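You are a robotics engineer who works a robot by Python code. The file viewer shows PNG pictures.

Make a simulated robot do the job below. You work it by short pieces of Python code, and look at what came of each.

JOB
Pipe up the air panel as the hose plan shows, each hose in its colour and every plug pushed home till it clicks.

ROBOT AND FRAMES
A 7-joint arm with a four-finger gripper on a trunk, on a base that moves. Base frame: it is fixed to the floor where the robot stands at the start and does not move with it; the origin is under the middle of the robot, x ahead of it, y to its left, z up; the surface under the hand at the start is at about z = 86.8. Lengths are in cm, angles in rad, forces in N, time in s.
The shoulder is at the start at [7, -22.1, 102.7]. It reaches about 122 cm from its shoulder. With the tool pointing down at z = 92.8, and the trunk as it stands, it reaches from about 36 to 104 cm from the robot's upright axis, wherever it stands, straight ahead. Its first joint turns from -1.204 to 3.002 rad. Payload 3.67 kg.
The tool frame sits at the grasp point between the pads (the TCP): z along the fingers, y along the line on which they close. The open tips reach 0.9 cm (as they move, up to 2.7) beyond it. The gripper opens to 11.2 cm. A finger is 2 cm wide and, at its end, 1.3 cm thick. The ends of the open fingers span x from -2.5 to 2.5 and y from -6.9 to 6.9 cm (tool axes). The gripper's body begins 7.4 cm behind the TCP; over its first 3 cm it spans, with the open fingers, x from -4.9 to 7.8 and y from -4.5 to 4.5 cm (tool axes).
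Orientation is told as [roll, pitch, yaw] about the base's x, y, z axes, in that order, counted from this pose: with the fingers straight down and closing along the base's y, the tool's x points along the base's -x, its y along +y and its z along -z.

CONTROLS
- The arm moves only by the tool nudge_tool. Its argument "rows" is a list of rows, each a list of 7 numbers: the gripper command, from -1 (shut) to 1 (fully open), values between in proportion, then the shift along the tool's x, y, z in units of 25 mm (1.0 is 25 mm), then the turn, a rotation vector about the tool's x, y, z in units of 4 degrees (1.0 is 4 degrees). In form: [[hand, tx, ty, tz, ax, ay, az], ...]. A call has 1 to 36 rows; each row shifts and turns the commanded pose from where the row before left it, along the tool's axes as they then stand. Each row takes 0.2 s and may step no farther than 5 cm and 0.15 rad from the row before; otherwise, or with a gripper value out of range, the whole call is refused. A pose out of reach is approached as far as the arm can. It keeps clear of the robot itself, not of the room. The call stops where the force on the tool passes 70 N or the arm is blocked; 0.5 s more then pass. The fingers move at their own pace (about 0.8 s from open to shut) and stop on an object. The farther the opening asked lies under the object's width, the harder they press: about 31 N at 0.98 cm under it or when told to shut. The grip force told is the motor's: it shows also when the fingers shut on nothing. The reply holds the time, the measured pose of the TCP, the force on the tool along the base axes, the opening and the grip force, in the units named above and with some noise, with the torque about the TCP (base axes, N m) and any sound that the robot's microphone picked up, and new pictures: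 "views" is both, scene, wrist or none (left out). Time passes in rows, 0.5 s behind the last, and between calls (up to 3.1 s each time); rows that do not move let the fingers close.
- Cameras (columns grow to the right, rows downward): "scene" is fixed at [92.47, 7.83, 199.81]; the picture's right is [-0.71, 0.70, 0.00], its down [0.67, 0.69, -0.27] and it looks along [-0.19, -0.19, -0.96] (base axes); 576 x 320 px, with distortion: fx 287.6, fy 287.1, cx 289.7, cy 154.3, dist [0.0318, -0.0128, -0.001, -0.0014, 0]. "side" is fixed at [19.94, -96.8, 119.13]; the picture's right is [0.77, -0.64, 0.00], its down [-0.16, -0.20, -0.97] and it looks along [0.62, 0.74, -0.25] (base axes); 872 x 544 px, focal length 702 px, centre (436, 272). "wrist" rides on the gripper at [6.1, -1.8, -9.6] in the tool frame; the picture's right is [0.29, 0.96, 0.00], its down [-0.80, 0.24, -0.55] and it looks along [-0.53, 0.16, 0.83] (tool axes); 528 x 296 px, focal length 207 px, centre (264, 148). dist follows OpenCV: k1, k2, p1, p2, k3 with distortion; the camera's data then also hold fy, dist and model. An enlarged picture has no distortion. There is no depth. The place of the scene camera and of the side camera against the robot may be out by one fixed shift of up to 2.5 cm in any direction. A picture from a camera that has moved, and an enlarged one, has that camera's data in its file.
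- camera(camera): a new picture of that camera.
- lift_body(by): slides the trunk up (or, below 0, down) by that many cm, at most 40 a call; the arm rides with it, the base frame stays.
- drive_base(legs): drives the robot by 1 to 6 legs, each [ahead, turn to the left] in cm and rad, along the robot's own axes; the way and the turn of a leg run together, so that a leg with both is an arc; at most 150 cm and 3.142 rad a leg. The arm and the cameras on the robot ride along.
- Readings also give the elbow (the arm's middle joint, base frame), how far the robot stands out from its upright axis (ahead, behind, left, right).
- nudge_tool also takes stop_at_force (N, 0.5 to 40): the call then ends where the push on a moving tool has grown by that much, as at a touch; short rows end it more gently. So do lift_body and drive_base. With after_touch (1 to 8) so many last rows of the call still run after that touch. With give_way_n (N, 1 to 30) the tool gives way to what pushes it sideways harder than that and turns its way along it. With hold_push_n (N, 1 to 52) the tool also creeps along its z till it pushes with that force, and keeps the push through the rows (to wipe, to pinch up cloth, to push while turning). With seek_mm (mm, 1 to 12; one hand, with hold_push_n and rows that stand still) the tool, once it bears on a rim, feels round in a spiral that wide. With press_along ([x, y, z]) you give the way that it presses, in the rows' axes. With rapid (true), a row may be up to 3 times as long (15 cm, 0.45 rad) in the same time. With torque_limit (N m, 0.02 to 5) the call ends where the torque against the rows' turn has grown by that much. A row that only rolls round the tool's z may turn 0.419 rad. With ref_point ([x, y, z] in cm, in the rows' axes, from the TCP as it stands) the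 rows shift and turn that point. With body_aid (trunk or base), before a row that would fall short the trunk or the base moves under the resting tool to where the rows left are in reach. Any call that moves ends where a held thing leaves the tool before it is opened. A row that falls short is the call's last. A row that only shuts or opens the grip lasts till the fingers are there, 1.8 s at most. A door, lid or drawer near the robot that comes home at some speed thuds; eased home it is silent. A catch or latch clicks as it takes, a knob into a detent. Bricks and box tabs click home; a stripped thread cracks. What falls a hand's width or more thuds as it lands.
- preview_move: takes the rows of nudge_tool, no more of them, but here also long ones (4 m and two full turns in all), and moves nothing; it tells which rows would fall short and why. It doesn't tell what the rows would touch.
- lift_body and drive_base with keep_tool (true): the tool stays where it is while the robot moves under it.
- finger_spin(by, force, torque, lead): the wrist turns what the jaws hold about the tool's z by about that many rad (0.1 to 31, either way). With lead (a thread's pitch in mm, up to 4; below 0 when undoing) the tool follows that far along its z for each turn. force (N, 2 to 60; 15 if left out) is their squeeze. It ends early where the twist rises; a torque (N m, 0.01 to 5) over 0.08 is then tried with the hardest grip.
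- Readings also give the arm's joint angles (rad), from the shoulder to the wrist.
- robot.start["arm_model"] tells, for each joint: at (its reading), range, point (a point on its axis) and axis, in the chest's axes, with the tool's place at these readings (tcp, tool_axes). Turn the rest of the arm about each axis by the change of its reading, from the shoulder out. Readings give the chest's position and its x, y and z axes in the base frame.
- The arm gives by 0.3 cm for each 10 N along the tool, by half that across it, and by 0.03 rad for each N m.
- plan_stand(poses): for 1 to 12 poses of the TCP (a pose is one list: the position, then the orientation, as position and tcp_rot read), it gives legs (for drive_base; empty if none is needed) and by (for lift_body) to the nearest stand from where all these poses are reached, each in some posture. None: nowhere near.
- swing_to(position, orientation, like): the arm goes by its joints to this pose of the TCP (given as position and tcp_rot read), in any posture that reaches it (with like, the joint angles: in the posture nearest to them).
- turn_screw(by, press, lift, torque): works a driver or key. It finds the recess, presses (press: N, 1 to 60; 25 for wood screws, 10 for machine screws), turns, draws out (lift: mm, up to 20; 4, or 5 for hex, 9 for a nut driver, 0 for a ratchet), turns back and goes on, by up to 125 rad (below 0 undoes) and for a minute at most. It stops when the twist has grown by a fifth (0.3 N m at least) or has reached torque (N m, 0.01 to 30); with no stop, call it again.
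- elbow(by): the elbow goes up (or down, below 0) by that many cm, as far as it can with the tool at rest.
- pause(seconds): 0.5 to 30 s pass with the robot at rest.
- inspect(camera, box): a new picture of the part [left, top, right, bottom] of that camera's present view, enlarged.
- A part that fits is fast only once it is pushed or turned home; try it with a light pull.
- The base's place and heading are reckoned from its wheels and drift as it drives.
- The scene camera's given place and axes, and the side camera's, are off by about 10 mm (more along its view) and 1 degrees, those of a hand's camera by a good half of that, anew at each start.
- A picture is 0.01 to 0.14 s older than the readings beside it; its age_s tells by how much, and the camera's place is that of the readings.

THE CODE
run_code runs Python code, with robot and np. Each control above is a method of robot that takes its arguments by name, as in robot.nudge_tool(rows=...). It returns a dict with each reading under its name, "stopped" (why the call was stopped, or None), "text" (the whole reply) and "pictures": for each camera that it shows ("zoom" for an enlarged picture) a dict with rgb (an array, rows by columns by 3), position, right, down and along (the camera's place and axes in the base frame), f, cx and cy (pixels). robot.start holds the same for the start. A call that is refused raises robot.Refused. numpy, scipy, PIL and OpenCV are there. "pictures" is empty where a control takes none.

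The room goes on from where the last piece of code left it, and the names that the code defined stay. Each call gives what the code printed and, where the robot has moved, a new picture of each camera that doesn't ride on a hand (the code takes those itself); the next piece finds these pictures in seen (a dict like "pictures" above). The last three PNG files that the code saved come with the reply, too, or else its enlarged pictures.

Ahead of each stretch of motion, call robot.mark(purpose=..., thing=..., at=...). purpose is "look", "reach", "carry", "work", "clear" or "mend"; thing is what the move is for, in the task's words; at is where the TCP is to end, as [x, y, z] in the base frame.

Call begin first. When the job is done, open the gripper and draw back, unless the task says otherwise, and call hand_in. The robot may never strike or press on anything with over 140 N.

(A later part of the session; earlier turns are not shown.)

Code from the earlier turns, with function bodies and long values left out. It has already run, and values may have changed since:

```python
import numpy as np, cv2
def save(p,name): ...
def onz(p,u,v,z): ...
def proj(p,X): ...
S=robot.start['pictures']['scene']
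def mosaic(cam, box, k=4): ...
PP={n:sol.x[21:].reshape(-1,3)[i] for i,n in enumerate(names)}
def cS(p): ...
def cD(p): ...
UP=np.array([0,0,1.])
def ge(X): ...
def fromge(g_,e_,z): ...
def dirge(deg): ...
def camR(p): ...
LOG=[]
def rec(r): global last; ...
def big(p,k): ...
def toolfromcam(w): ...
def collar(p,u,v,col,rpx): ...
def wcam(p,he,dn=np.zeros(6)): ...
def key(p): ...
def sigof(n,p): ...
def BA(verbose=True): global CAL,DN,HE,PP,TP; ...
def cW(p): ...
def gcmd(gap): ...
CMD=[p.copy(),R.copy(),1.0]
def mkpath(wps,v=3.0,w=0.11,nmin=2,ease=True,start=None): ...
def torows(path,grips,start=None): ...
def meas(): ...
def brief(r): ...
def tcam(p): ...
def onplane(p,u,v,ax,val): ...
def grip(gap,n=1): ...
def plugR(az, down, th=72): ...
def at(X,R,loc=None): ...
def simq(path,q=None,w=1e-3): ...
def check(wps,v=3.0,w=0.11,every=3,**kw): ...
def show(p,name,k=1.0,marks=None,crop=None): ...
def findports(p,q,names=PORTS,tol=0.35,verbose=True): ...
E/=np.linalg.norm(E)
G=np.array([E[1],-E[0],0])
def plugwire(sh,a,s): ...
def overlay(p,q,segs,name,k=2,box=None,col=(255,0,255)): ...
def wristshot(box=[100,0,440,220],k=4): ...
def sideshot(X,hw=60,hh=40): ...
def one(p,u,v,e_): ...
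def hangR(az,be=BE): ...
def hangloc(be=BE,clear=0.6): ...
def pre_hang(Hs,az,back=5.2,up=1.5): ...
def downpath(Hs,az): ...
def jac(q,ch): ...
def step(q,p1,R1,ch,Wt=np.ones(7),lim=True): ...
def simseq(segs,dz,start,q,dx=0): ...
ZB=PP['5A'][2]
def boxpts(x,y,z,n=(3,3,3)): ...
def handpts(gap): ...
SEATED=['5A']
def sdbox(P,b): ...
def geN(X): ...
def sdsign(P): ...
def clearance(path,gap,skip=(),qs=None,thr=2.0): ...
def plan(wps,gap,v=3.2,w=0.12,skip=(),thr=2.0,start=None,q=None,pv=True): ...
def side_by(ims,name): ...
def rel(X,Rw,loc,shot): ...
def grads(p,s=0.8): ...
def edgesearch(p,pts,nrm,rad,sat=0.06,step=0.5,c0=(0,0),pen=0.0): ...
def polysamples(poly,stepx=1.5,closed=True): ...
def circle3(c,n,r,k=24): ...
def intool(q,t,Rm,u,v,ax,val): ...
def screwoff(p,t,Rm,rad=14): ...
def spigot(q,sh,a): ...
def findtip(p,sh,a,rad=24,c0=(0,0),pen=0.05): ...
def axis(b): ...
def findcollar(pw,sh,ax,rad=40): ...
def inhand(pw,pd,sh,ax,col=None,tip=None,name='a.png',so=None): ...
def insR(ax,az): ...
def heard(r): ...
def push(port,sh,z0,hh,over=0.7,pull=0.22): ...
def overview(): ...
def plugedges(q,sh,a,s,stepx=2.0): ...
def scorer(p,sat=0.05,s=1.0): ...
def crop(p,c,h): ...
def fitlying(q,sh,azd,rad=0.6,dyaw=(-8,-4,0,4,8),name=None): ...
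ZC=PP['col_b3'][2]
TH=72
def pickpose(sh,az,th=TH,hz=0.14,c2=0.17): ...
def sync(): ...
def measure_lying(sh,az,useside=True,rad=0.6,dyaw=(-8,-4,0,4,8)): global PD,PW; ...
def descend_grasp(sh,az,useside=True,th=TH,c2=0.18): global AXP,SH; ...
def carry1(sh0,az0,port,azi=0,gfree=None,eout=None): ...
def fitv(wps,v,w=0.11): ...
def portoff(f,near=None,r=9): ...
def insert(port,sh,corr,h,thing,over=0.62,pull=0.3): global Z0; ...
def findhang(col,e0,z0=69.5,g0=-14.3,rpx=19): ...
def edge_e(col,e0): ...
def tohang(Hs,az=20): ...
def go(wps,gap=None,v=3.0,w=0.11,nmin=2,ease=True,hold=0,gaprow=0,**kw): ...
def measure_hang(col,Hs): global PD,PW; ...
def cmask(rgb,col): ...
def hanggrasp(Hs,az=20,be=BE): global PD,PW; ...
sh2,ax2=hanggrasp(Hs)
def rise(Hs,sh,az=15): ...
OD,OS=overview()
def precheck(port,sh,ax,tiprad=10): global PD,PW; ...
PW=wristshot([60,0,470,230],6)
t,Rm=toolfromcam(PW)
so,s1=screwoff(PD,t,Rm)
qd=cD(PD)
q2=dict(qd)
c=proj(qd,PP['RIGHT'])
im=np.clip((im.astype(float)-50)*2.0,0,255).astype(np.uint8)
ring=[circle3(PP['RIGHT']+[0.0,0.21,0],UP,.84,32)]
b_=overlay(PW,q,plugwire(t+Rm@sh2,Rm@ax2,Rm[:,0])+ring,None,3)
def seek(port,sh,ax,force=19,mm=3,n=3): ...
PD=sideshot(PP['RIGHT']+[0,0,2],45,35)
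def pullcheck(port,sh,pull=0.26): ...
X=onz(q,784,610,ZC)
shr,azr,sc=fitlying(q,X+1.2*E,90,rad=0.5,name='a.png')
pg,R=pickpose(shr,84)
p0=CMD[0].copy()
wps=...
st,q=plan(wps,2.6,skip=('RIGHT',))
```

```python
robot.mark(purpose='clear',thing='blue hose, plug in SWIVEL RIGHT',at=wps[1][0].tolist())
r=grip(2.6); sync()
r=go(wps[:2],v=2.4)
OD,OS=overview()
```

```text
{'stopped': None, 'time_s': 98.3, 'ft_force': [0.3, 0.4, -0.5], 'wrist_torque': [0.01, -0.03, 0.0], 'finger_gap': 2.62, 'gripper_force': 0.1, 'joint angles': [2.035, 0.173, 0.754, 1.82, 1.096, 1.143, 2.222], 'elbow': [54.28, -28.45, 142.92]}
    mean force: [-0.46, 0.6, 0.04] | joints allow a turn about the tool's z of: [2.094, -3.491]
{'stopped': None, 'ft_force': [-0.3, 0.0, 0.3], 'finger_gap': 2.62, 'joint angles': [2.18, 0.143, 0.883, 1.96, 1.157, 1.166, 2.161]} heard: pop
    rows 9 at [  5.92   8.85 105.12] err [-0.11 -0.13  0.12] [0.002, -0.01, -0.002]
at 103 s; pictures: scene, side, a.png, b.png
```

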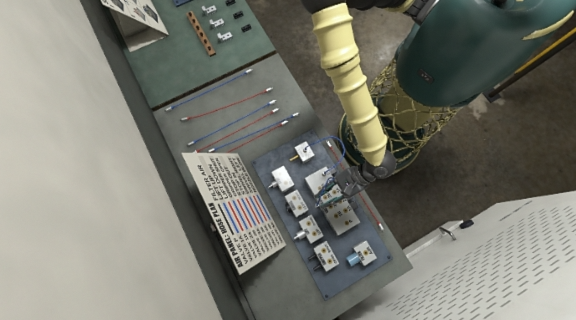

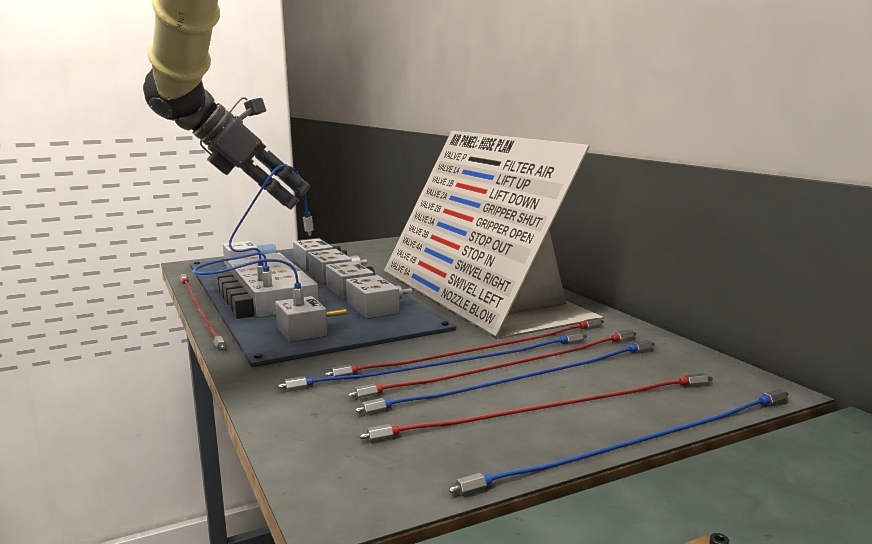

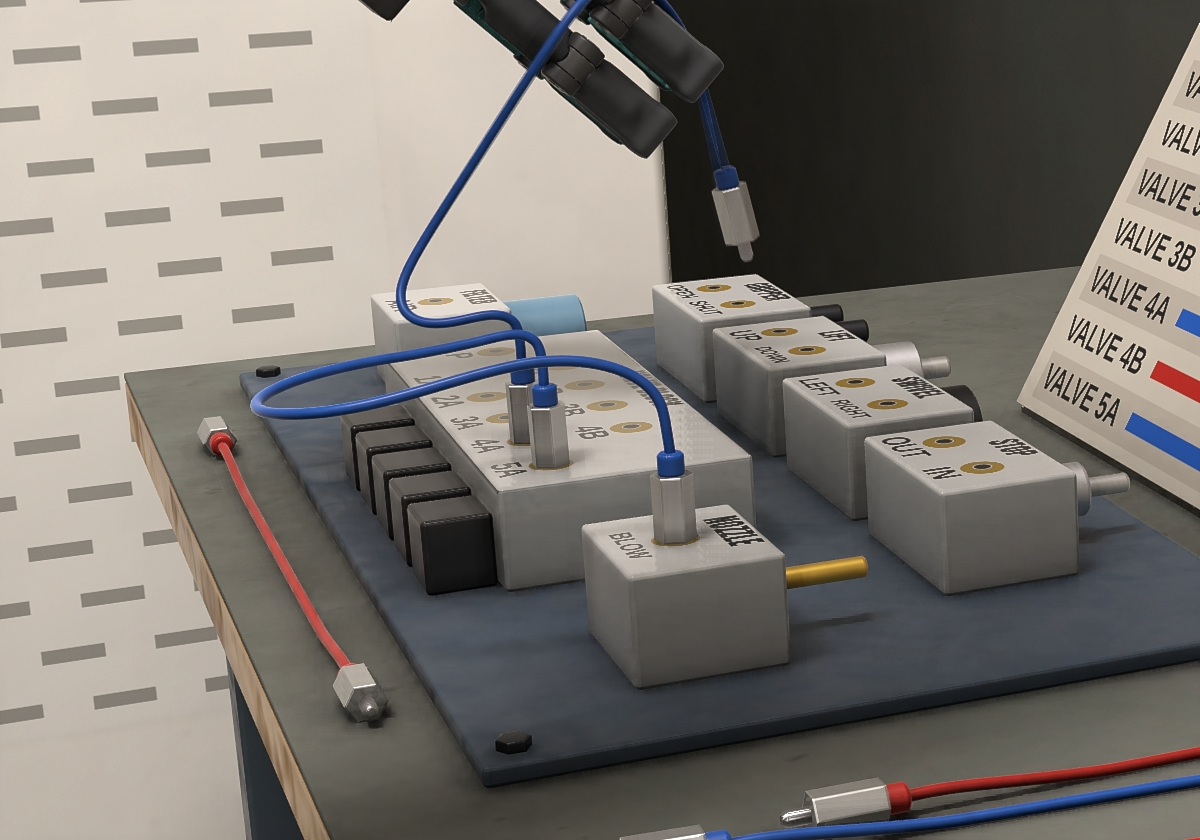

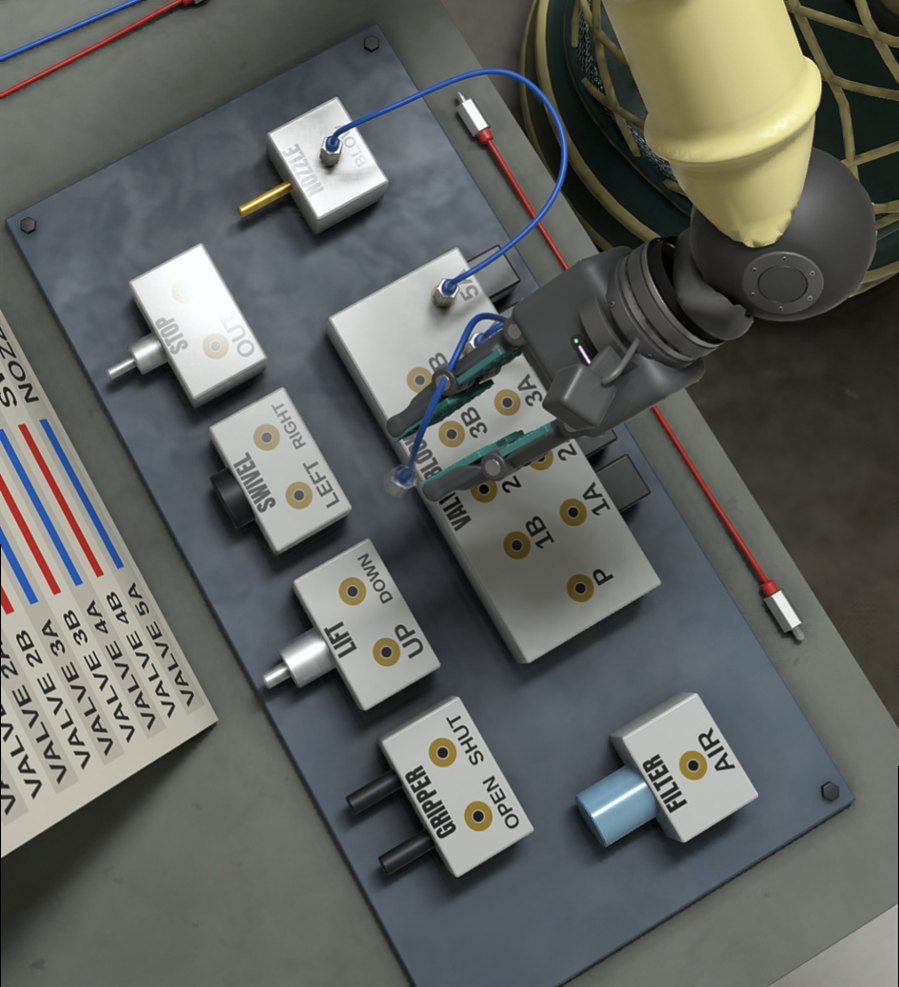

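```python
SEATED.remove('RIGHT')
PD=sideshot(CMD[0]+[0,0,-1],60,60); show(PD,'a.png',1.5)
PW=wristshot([150,40,480,296],4); save(PW,'b.png')
c=proj(cS(S),CMD[0]); ps=mosaic('scene',[c[0]-40,c[1]-27,c[0]+40,c[1]+27],6); save(big(ps,2),'c.png')
for l in LOG[-3:]: print(l['text'])
```

```text
time_s: 97.3
position: [81.59, -1.76, 95.24]
tcp_rot: [0.012, 0.782, 2.73]
ft_force: [-4.0, -1.3, -7.0]
mean force: [-2.22, -0.67, -7.48]
wrist_torque: [-0.02, 0.24, 0.02]
finger_gap: 1.36
gripper_force: 30.5
joint angles: [2.035, 0.173, 0.754, 1.822, 1.094, 1.145, 2.225]
elbow: [54.28, -28.45, 142.92]
joints allow a turn about the tool's z of: [2.094, -3.665]
trunk travel left (down, up): [-67.2, 16.8]
robot x, y, heading: [0.17, 0.31, -0.003]
stands out: [85.8, 28.0, 30.0, 36.9]
chest position: [0.13, -0.02, 122.26]
chest axes: [[1.0, 0.0001, -0.0004], [-0.0001, 1.0, 0.0003], [0.0004, -0.0003, 1.0]]
time_s: 98.3
position: [81.75, -1.8, 95.08]
tcp_rot: [0.012, 0.78, 2.731]
ft_force: [0.3, 0.4, -0.5]
mean force: [-0.46, 0.6, 0.04]
wrist_torque: [0.01, -0.03, 0.0]
finger_gap: 2.62
gripper_force: 0.1
joint angles: [2.035, 0.173, 0.754, 1.82, 1.096, 1.143, 2.222]
elbow: [54.28, -28.45, 142.92]
joints allow a turn about the tool's z of: [2.094, -3.491]
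trunk travel left (down, up): [-67.1, 16.9]
robot x, y, heading: [0.17, 0.31, -0.003]
stands out: [86.2, 28.0, 30.0, 37.0]
chest position: [0.12, -0.01, 122.28]
chest axes: [[1.0, 0.0, -0.0003], [0.0, 1.0, 0.0002], [0.0003, -0.0002, 1.0]]
time_s: 100.7
position: [74.99, 6.46, 105.26]
tcp_rot: [-0.005, 0.795, 2.89]
ft_force: [-0.3, 0.0, 0.3]
wrist_torque: [0.04, -0.01, 0.01]
finger_gap: 2.62
gripper_force: 0.1
joint angles: [2.18, 0.143, 0.883, 1.96, 1.157, 1.166, 2.161]
elbow: [50.91, -26.72, 150.09]
joints allow a turn about the tool's z of: [1.571, -3.491]
trunk travel left (down, up): [-67.1, 16.9]
robot x, y, heading: [0.17, 0.31, -0.003]
stands out: [79.3, 28.0, 30.0, 35.6]
chest position: [0.12, -0.0, 122.28]
chest axes: [[1.0, 0.0001, -0.0002], [-0.0001, 1.0, 0.0001], [0.0002, -0.0001, 1.0]]
heard: pop
at 105 s; pictures: a.png, b.png, c.png
```

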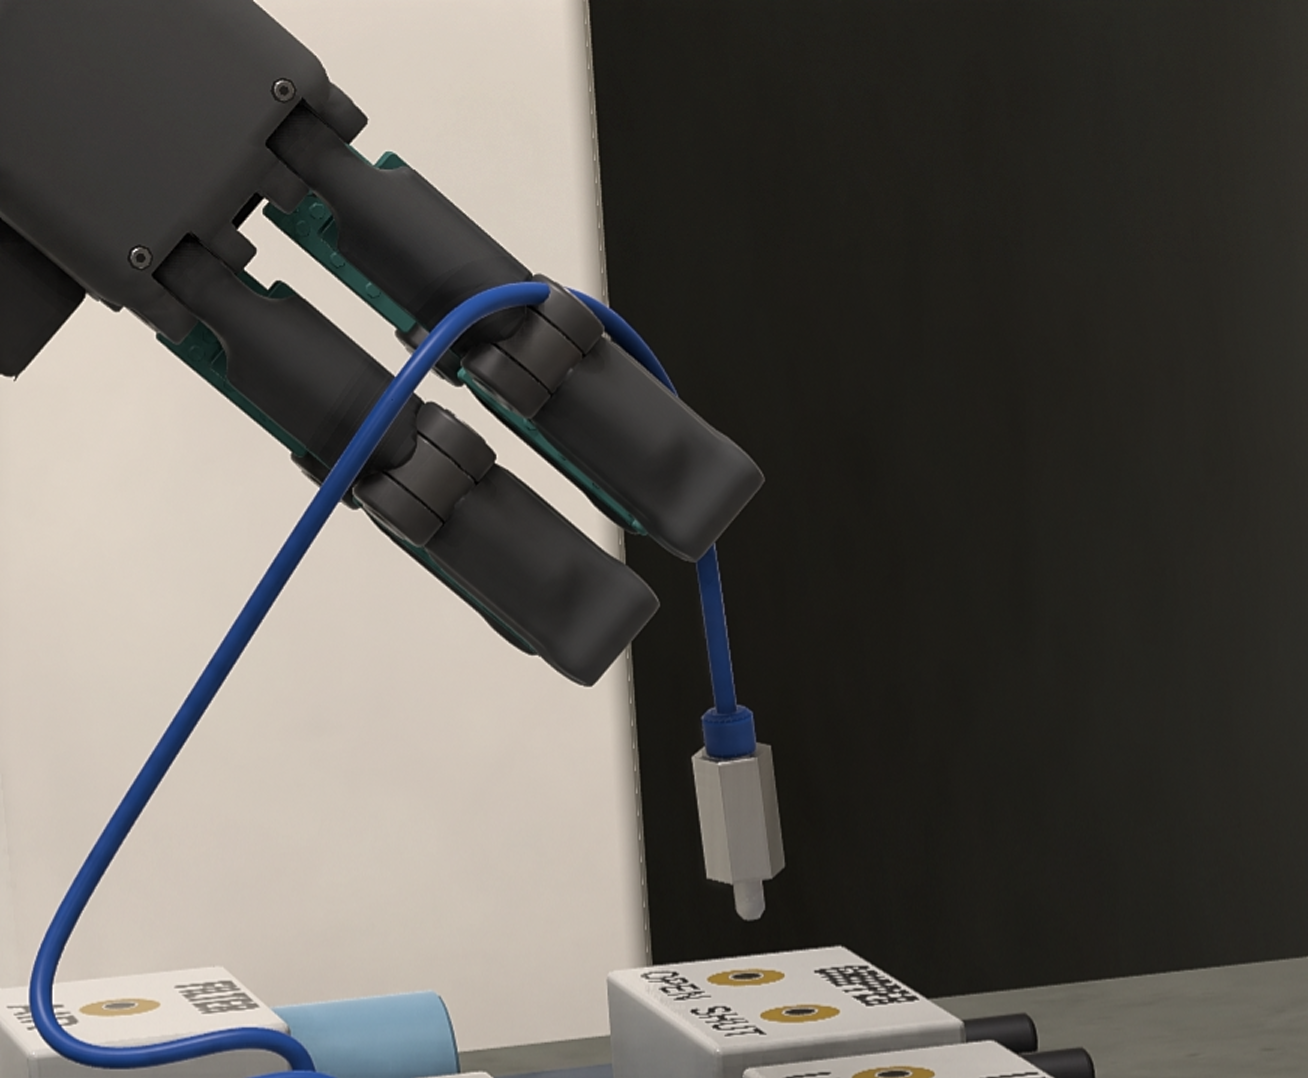

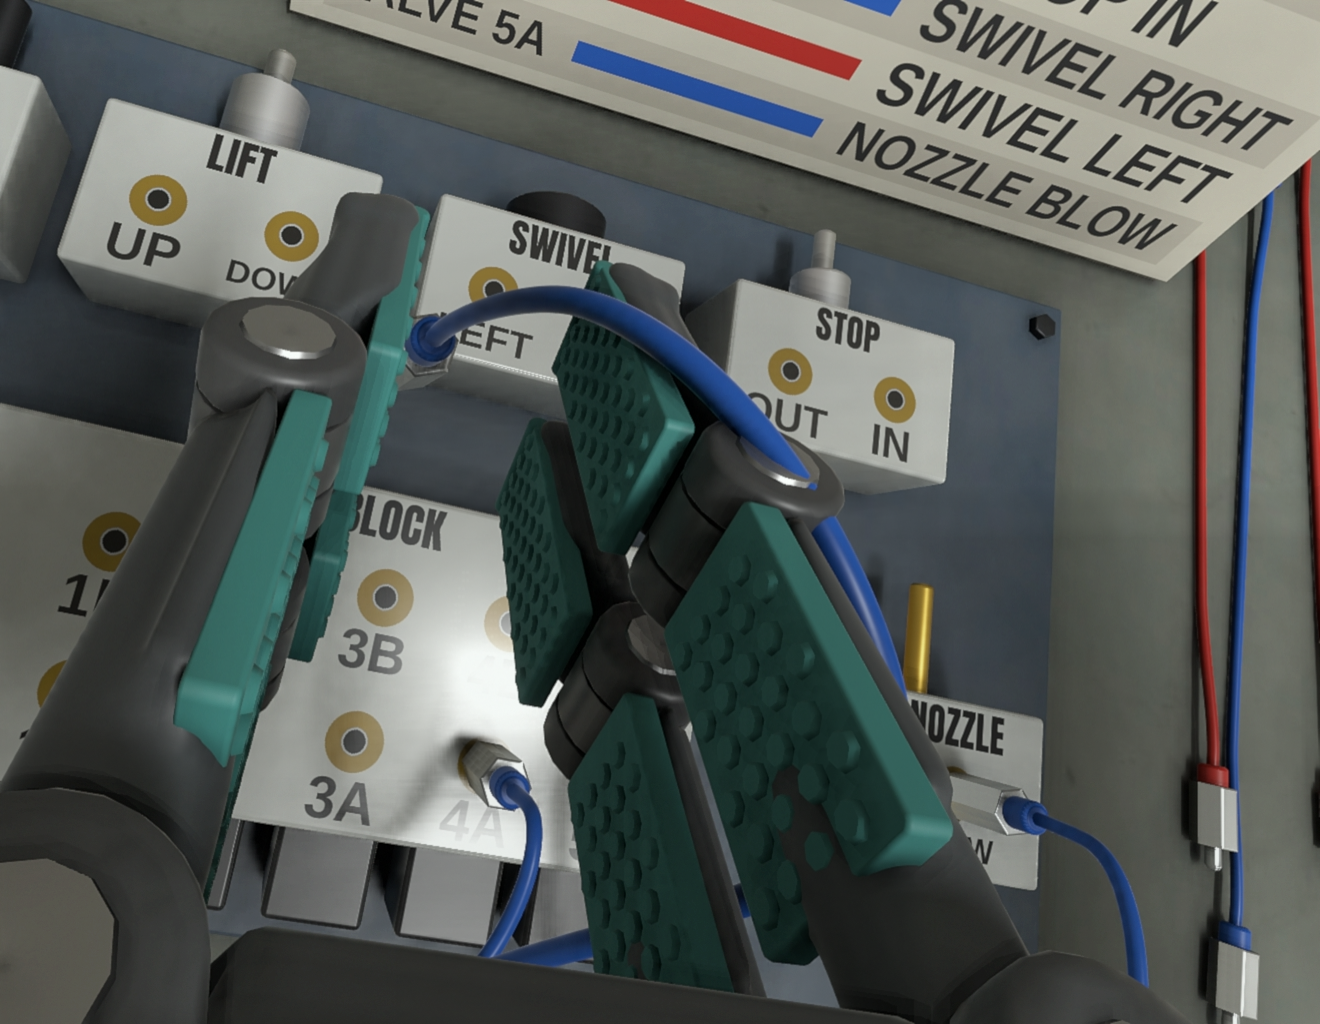

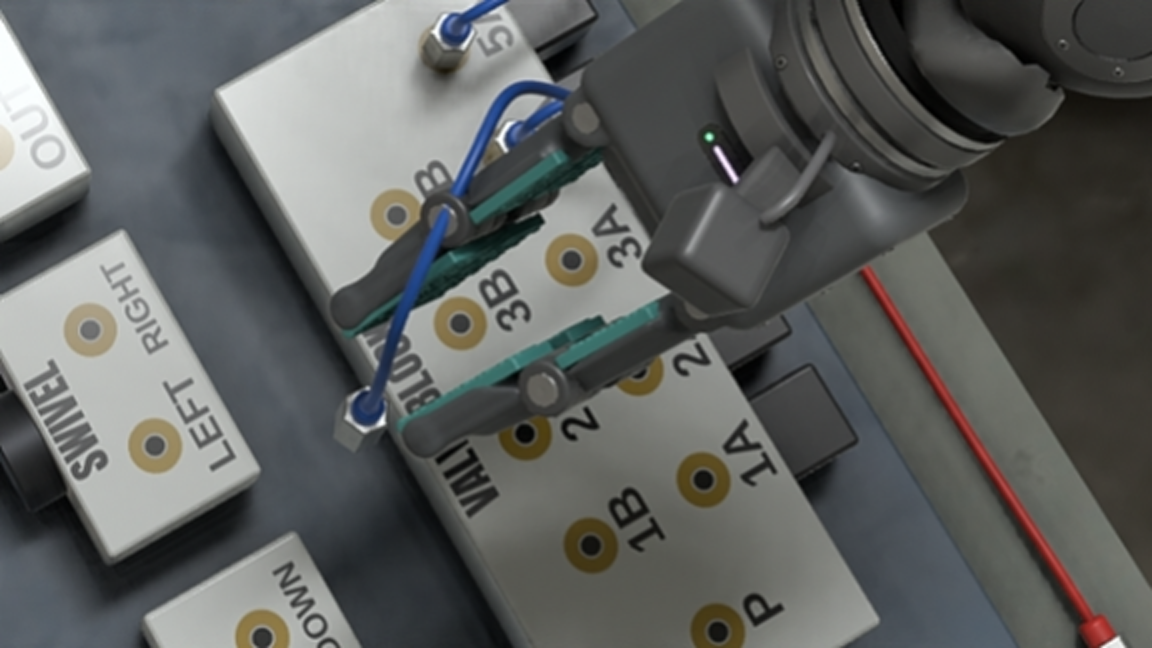

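```python
sync(); R=hangR(0)
robot.mark(purpose='mend',thing='blue hose that popped out of SWIVEL RIGHT: hang its plug over the edge again',at=fromge(-20,5,88).tolist())
wps=[(fromge(-6,10.5,107),R),(fromge(-17,8.5,105.5),R),(fromge(-21,6.5,100),R)]
st,q=plan(wps,2.6,v=2.0); plan([(fromge(-20.5,5,88),R),(fromge(-18,4.5,78),R)],2.6,start=st,q=q,thr=4)
r=go(wps,v=2.0)
a_=mosaic('side',[60,130,330,440],3); save(a_,'a.png')
```

```text
18 rows; end q [ 2.2  -0.1   1.03  2.35  1.24  1.41  2.7 ] margin 0.16 j 4 err 0.0 step 0.05 min|q6| 1.17 elb [ 50. -14. 151.]
   near: {}
    every row is in reach
10 rows; end q [ 1.85 -0.26  0.67  2.18  0.89  1.38  2.92] margin 0.08 j 7 err 0.0 step 0.05 min|q6| 1.38 elb [ 56.  -7. 133.]
   near: {('finger', 'table'): (3.73, 7)}
{'stopped': None, 'ft_force': [-0.4, -0.6, -0.6], 'finger_gap': 2.62, 'joint angles': [2.203, -0.103, 1.033, 2.353, 1.234, 1.41, 2.705]} 
    rows 18 at [-21.13   6.42  99.9 ] err [-0.15 -0.04 -0.1 ] [0.002, -0.001, -0.0]
at 109 s; pictures: scene, side, a.png
```

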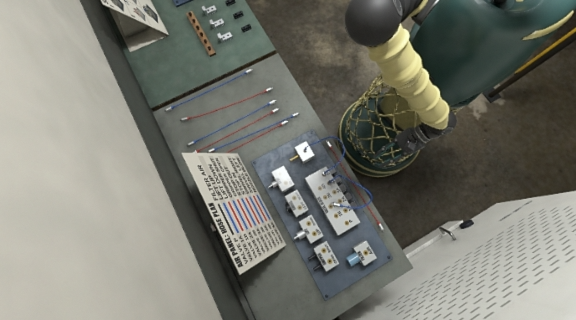

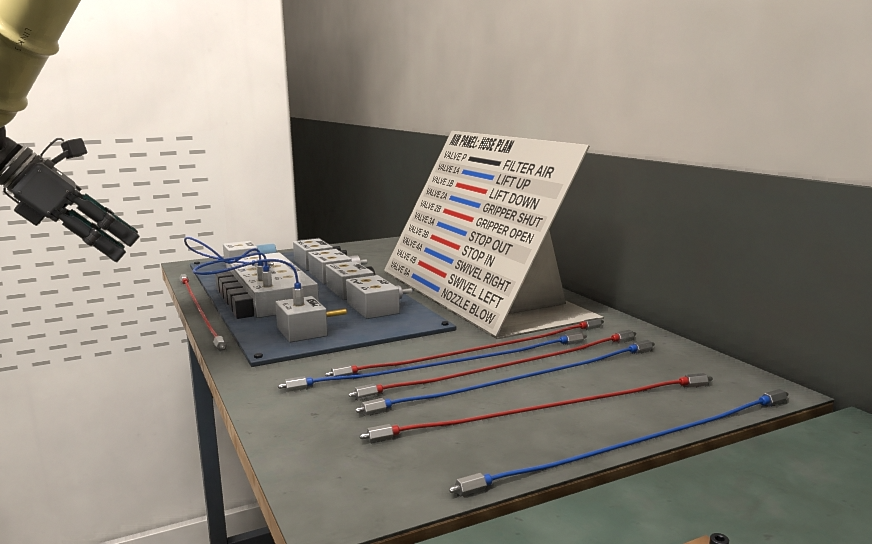

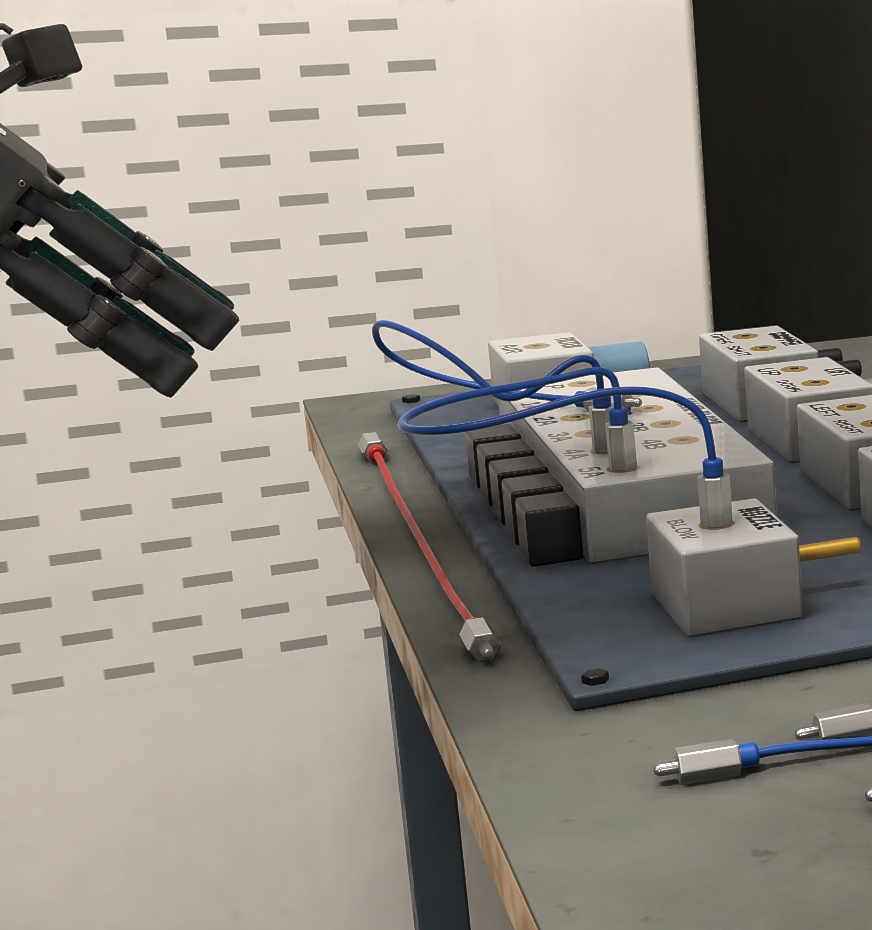

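```python
OS=mosaic('scene',[295,150,391,240],6); save(big(OS,2),'a.png')
OD=mosaic('side',[175,215,320,305],6); save(big(OD,1.5),'b.png')
PW=wristshot([0,0,528,296],2); save(PW,'c.png')
```

```text
at 109 s; pictures: a.png, b.png, c.png
```

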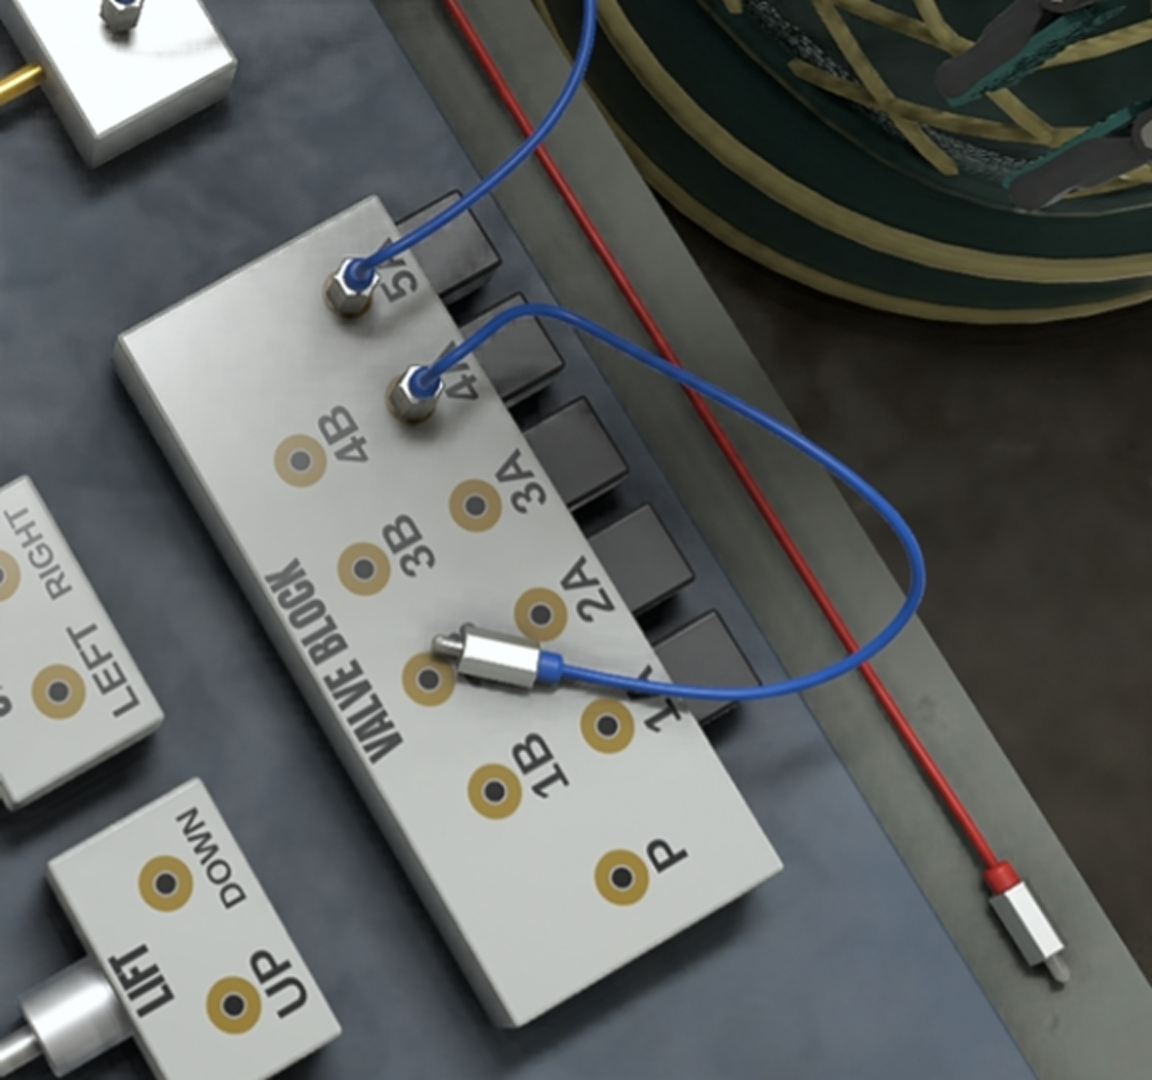

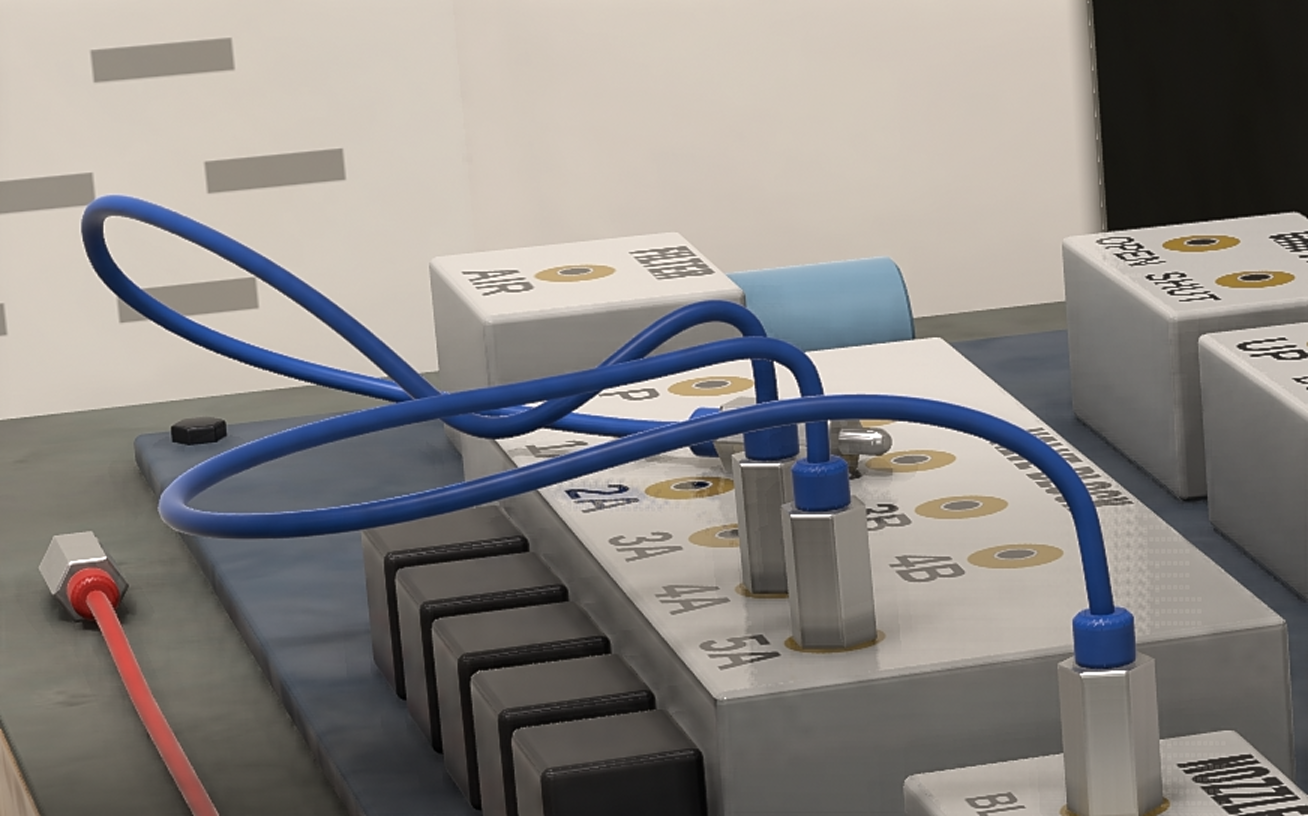

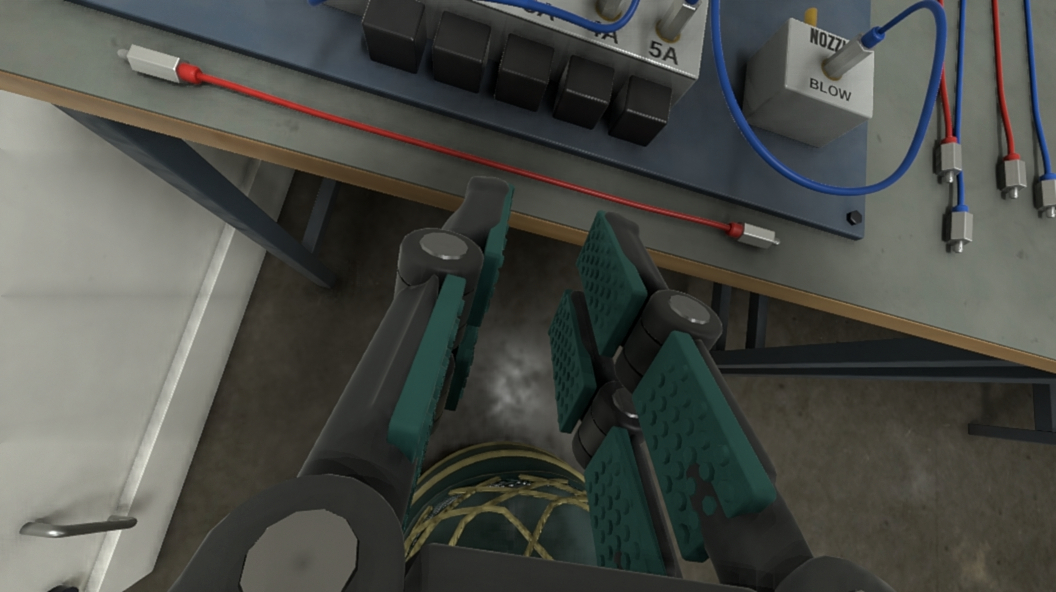

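```python
ZCB=ZB+0.68
q=cS(OS); X=onz(q,500/2,657/2,ZCB); shb,azb,sc=fitlying(q,X+1.2*dirge(-43),-43,rad=0.4,name='a.png'); print(ge(shb),azb,sc)
pg,R=pickpose(shb,azb)
sync()
wps=[(fromge(-14,15,104),hangR(-22,58)),(pg+[0,0,7]-1.5*dirge(azb),R),(pg+[0,0,1.8],R)]
st,q=plan(wps,2.6); st,q=plan([(pg,R)],2.6,start=st,q=q)
SH=np.array([-1.55,0.04,4.15]); AXP=axis(np.radians(-18))
w2=[at(shb+[0,0,4],plugR(azb,5)),at(fromge(8,8,101),plugR(-20,50)),at(PP['RIGHT']+[0,0,6]-1.5*G,insR(AXP,0)),at(PP['RIGHT']+[0,0,2],insR(AXP,0)),at(PP['RIGHT'],insR(AXP,0))]
plan(w2,1.5,start=st,q=q,thr=4)
```

```text
[ 2.84 11.67 91.73] -41.68472761302304 0.9438379486859361
12 rows; end q [ 2.   -0.38  0.72  1.57  1.53  1.76  2.7 ] margin 0.02 j 2 err 0.0 step 0.1 min|q6| 1.43 elb [ 51.  -1. 139.]
   near: {('finger', 'vb'): (1.92, 11)}
    every row is in reach
2 rows; end q [ 1.96 -0.38  0.71  1.55  1.51  1.77  2.71] margin 0.02 j 2 err 0.0 step 0.02 min|q6| 1.76 elb [ 52.  -1. 138.]
   near: {('finger', 'vb'): (0.12, 1), ('finger', 'sol'): (1.82, 1), ('knuckle', 'vb'): (1.31, 1)}
20 rows; end q [1.7  0.34 1.19 1.22 2.09 1.46 1.02] margin 0.04 j 2 err 0.0 step 0.14 min|q6| 1.27 elb [ 57. -36. 127.]
   near: {('finger', 'vb'): (1.3, 0), ('finger', 'sol'): (3.09, 0), ('knuckle', 'vb'): (2.58, 0), ('knuckle', 'sol'): (3.43, 0), ('finger', 'act'): (0.72, 19)}
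at 109 s; pictures: scene, side, a.png
```

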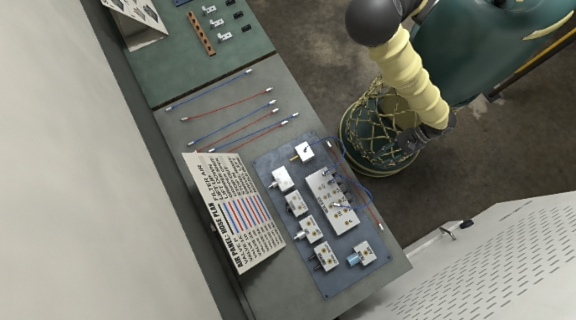

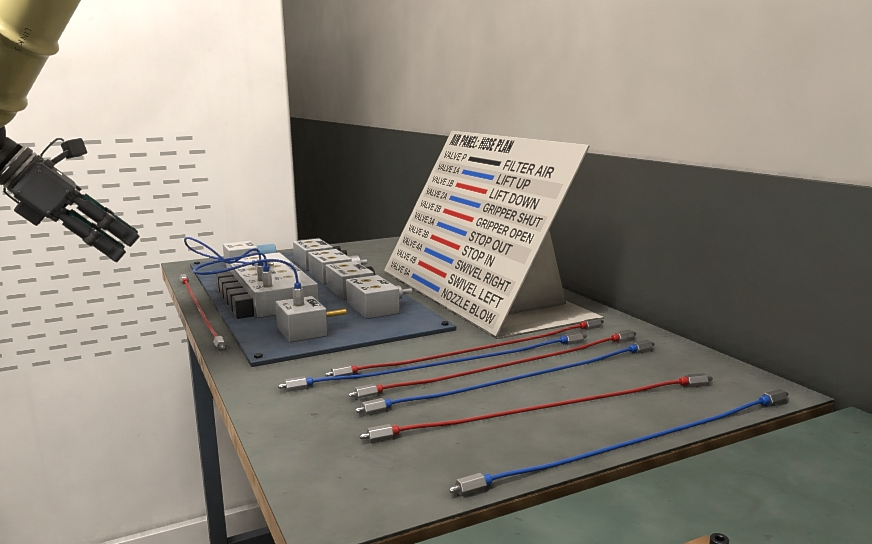

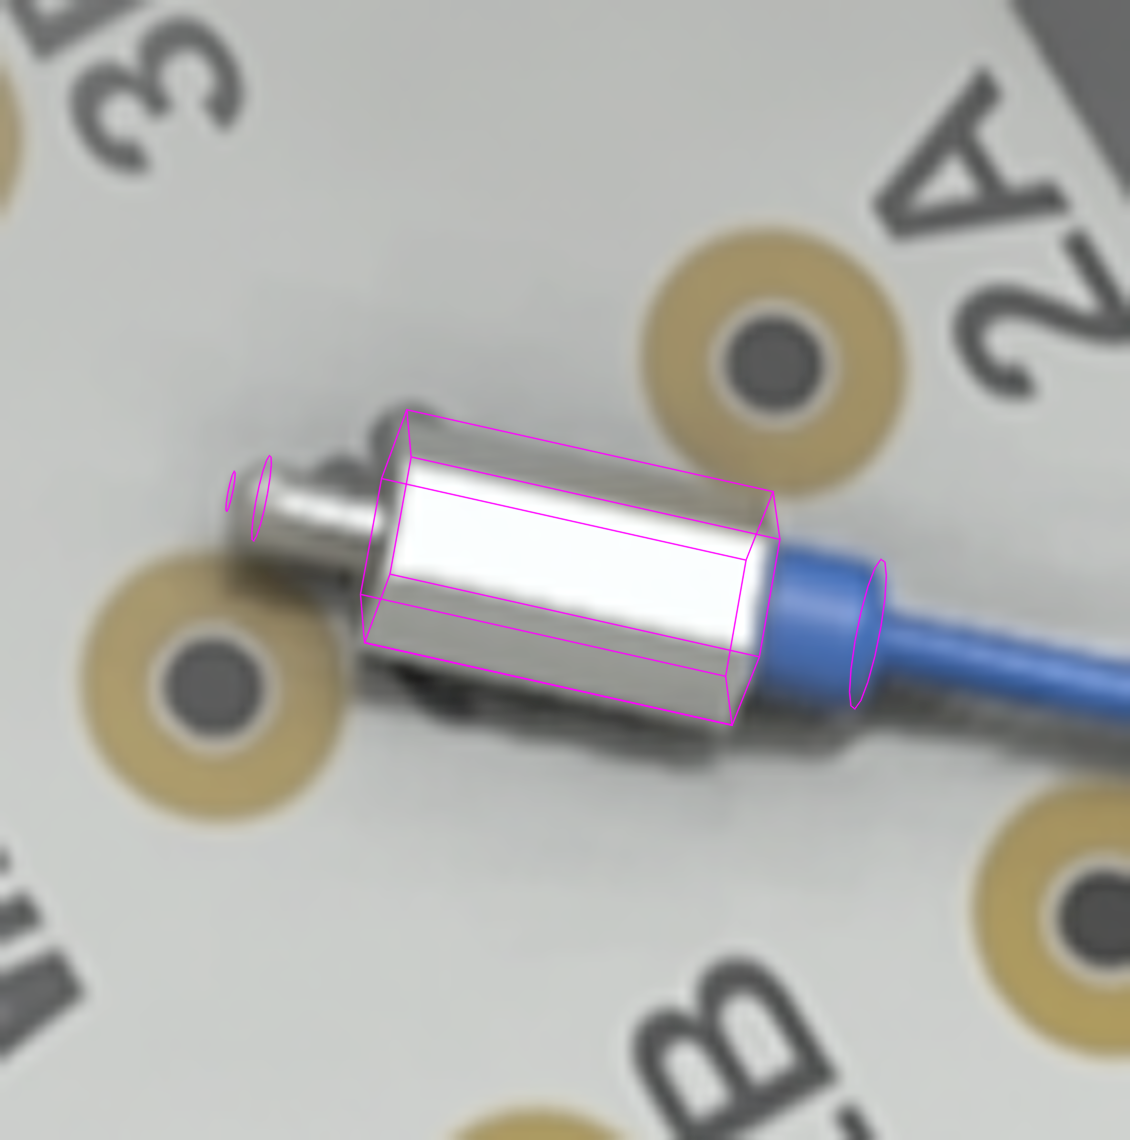

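```python
robot.mark(purpose='mend',thing='blue hose, second plug lying on the valve block',at=pg.tolist())
r=go(wps,v=2.6)
sh,az,sc=measure_lying(shb,azb)
```

```text
{'stopped': None, 'ft_force': [-0.3, 0.9, -0.2], 'finger_gap': 2.62, 'joint angles': [1.974, -0.356, 0.745, 1.562, 1.492, 1.794, 2.693]} 
    rows 14 at [ 0.41 14.08 96.09] err [ 0.15  0.11 -0.08] [-0.0, 0.001, -0.001]
screw [ 5. -7.] 0.65 [ 0.15 -0.05  0.19]
plug [ 2.91 11.75 91.73] -41.5 score 0.73
at 112 s; pictures: scene, side, b.png, a.png
```

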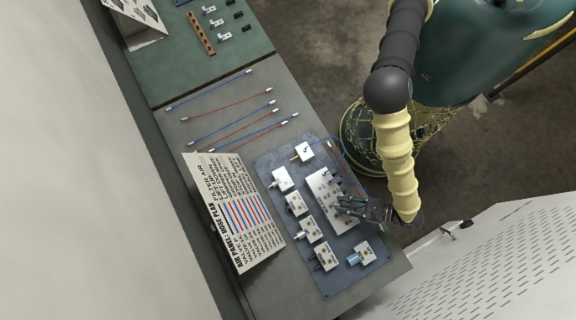

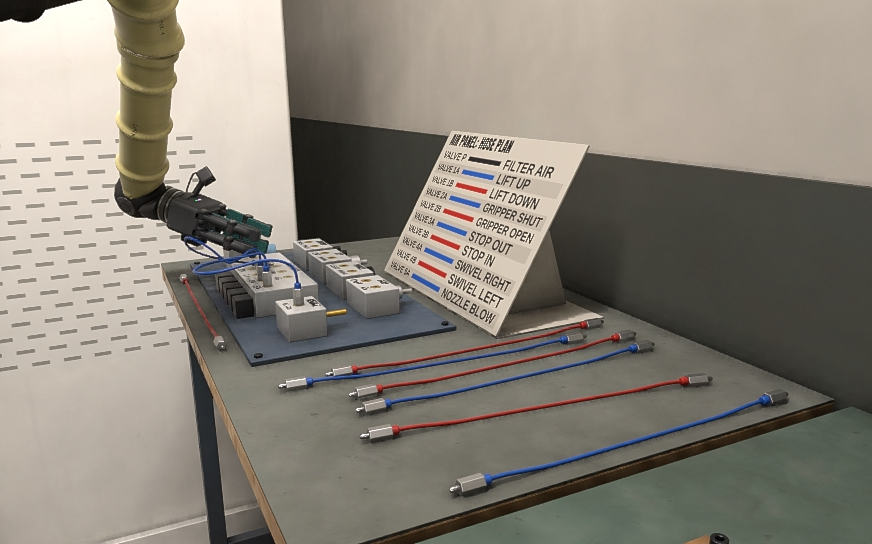

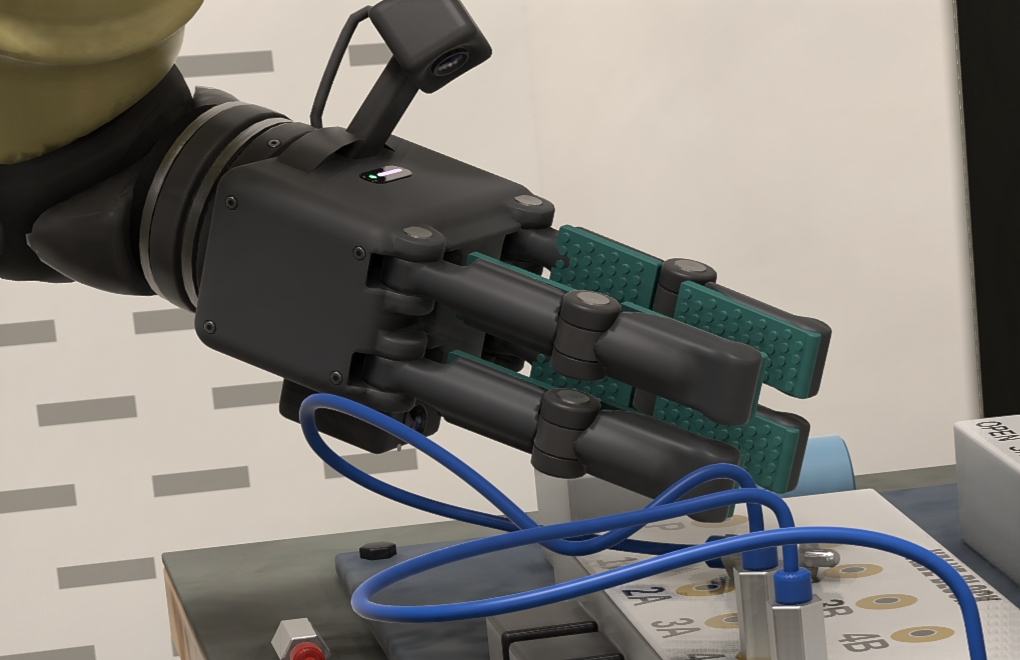

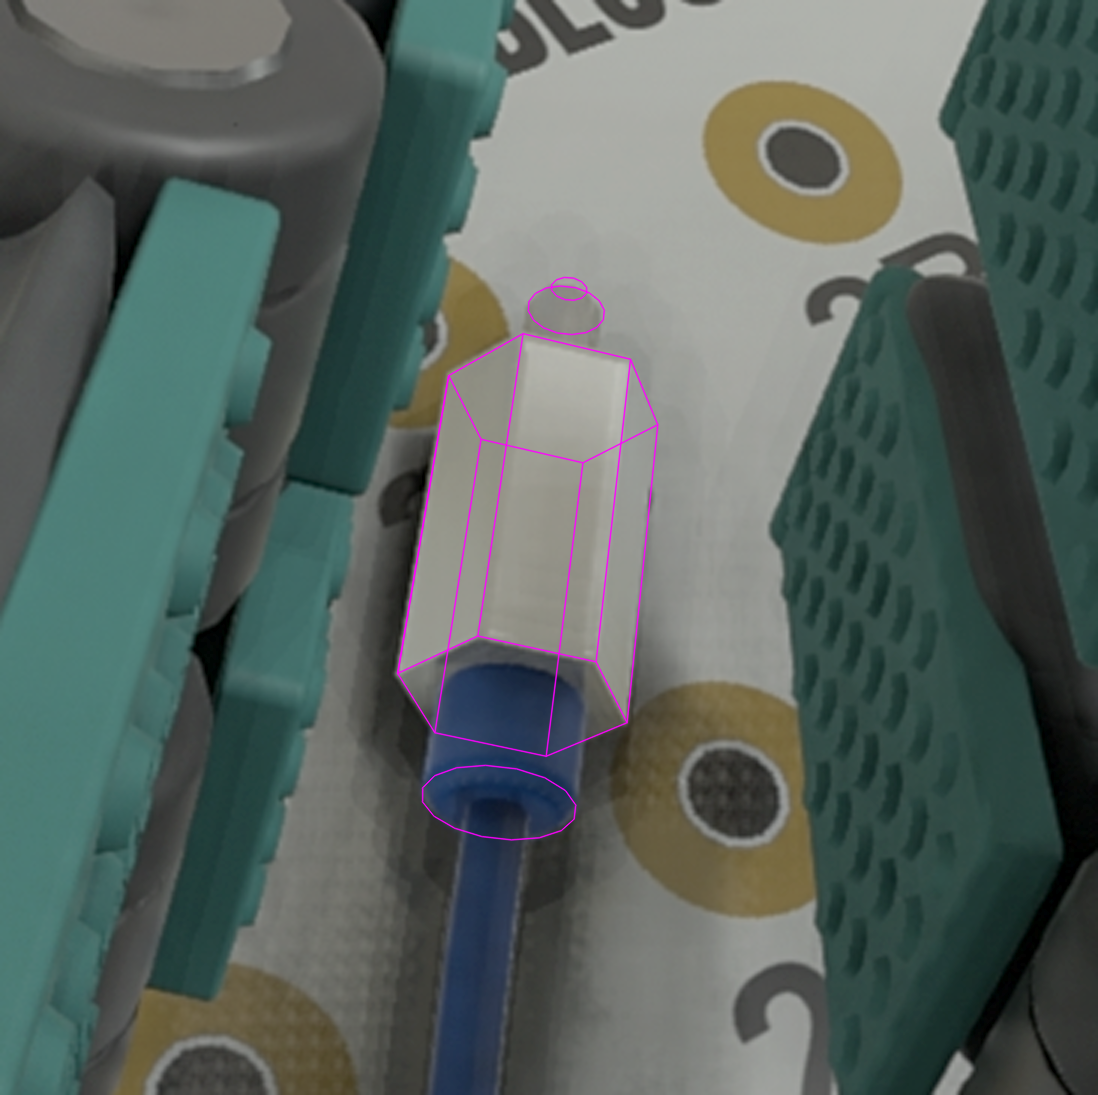

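```python
def descend_grasp(sh,az,useside=True,th=TH,c2=0.16,zc=None,azt=None,lat=0.0):
    global SH,AXP
    zc=ZC if zc is None else zc
    pg,R=pickpose(sh,az if azt is None else azt,th=th,hz=0.2,c2=c2); pg=pg+lat*R[:,1]
    if azt is not None: pg=pg+(-1.9)*(dirge(az)-dirge(azt))
    t,Rm=toolfromcam(PW); CMD[0],CMD[1]=t.copy(),Rm.copy()
    r=go([(pg,R)],v=0.6,stop_at_force=4)
    sh1,az1,sc=measure_lying(np.r_[sh[:2],zc if useside else sh[2]],az,useside,rad=0.35,dyaw=(0,))
    t,Rm=toolfromcam(PW); a=dirge(az1); loc=Rm.T@(sh1-t)
    c2_=(sh1-(t+Rm@[2.5,0,2.6]))@a; h1=(sh1-(t+Rm@[-2.5,0,2.6]))[2]
    print('shoulder in tool',loc,'C2 clear',round(c2_,2),'axis over C1',round(h1,2))
    if not(0.02<c2_<0.33 and 0.25<h1<0.75 and abs(loc[1])<0.5): print('NOT SHUT'); return False
    r=grip(0); SH=np.array([loc[0]+.03,0.04,loc[2]+.08]); AXP=axis(np.radians(th-90))
    pw=wristshot([200,80,340,230],6); overlay(pw,tcam(pw),plugwire(SH,AXP,np.array([0,1.,0])),'c.png',2)
    return 1.25<r['finger_gap']<1.6
ok=descend_grasp(sh,az,zc=ZCB); print(ok)
```

```text
{'stopped': None, 'ft_force': [0.4, -0.6, 0.1], 'finger_gap': 2.62, 'joint angles': [1.946, -0.367, 0.73, 1.553, 1.485, 1.789, 2.709]} 
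    rows 6 at [ 0.25 14.01 94.33] err [ 0.04 -0.02  0.09] [0.003, 0.001, -0.002]
screw [ 4.5 -3.5] 0.67 [ 0.12 -0.06  0.1 ]
plug [ 2.91 11.75 91.73] -41.2 score 0.76
shoulder in tool [-1.51 -0.01  4.04] C2 clear 0.12 axis over C1 0.49
{'stopped': None, 'time_s': 114.1, 'ft_force': [0.1, -0.7, -0.5], 'wrist_torque': [-0.03, -0.04, -0.02], 'finger_gap': 1.53, 'gripper_force': 30.9, 'joint angles': [1.948, -0.365, 0.728, 1.559, 1.48, 1.785, 2.709], 'elbow': [52.32, -1.54, 137.27]}
    mean force: [0.17, -0.18, 0.58] | joints allow a turn about the tool's z of: [0.349, -5.585]
True
at 114 s; pictures: scene, side, b.png, a.png, c.png
```

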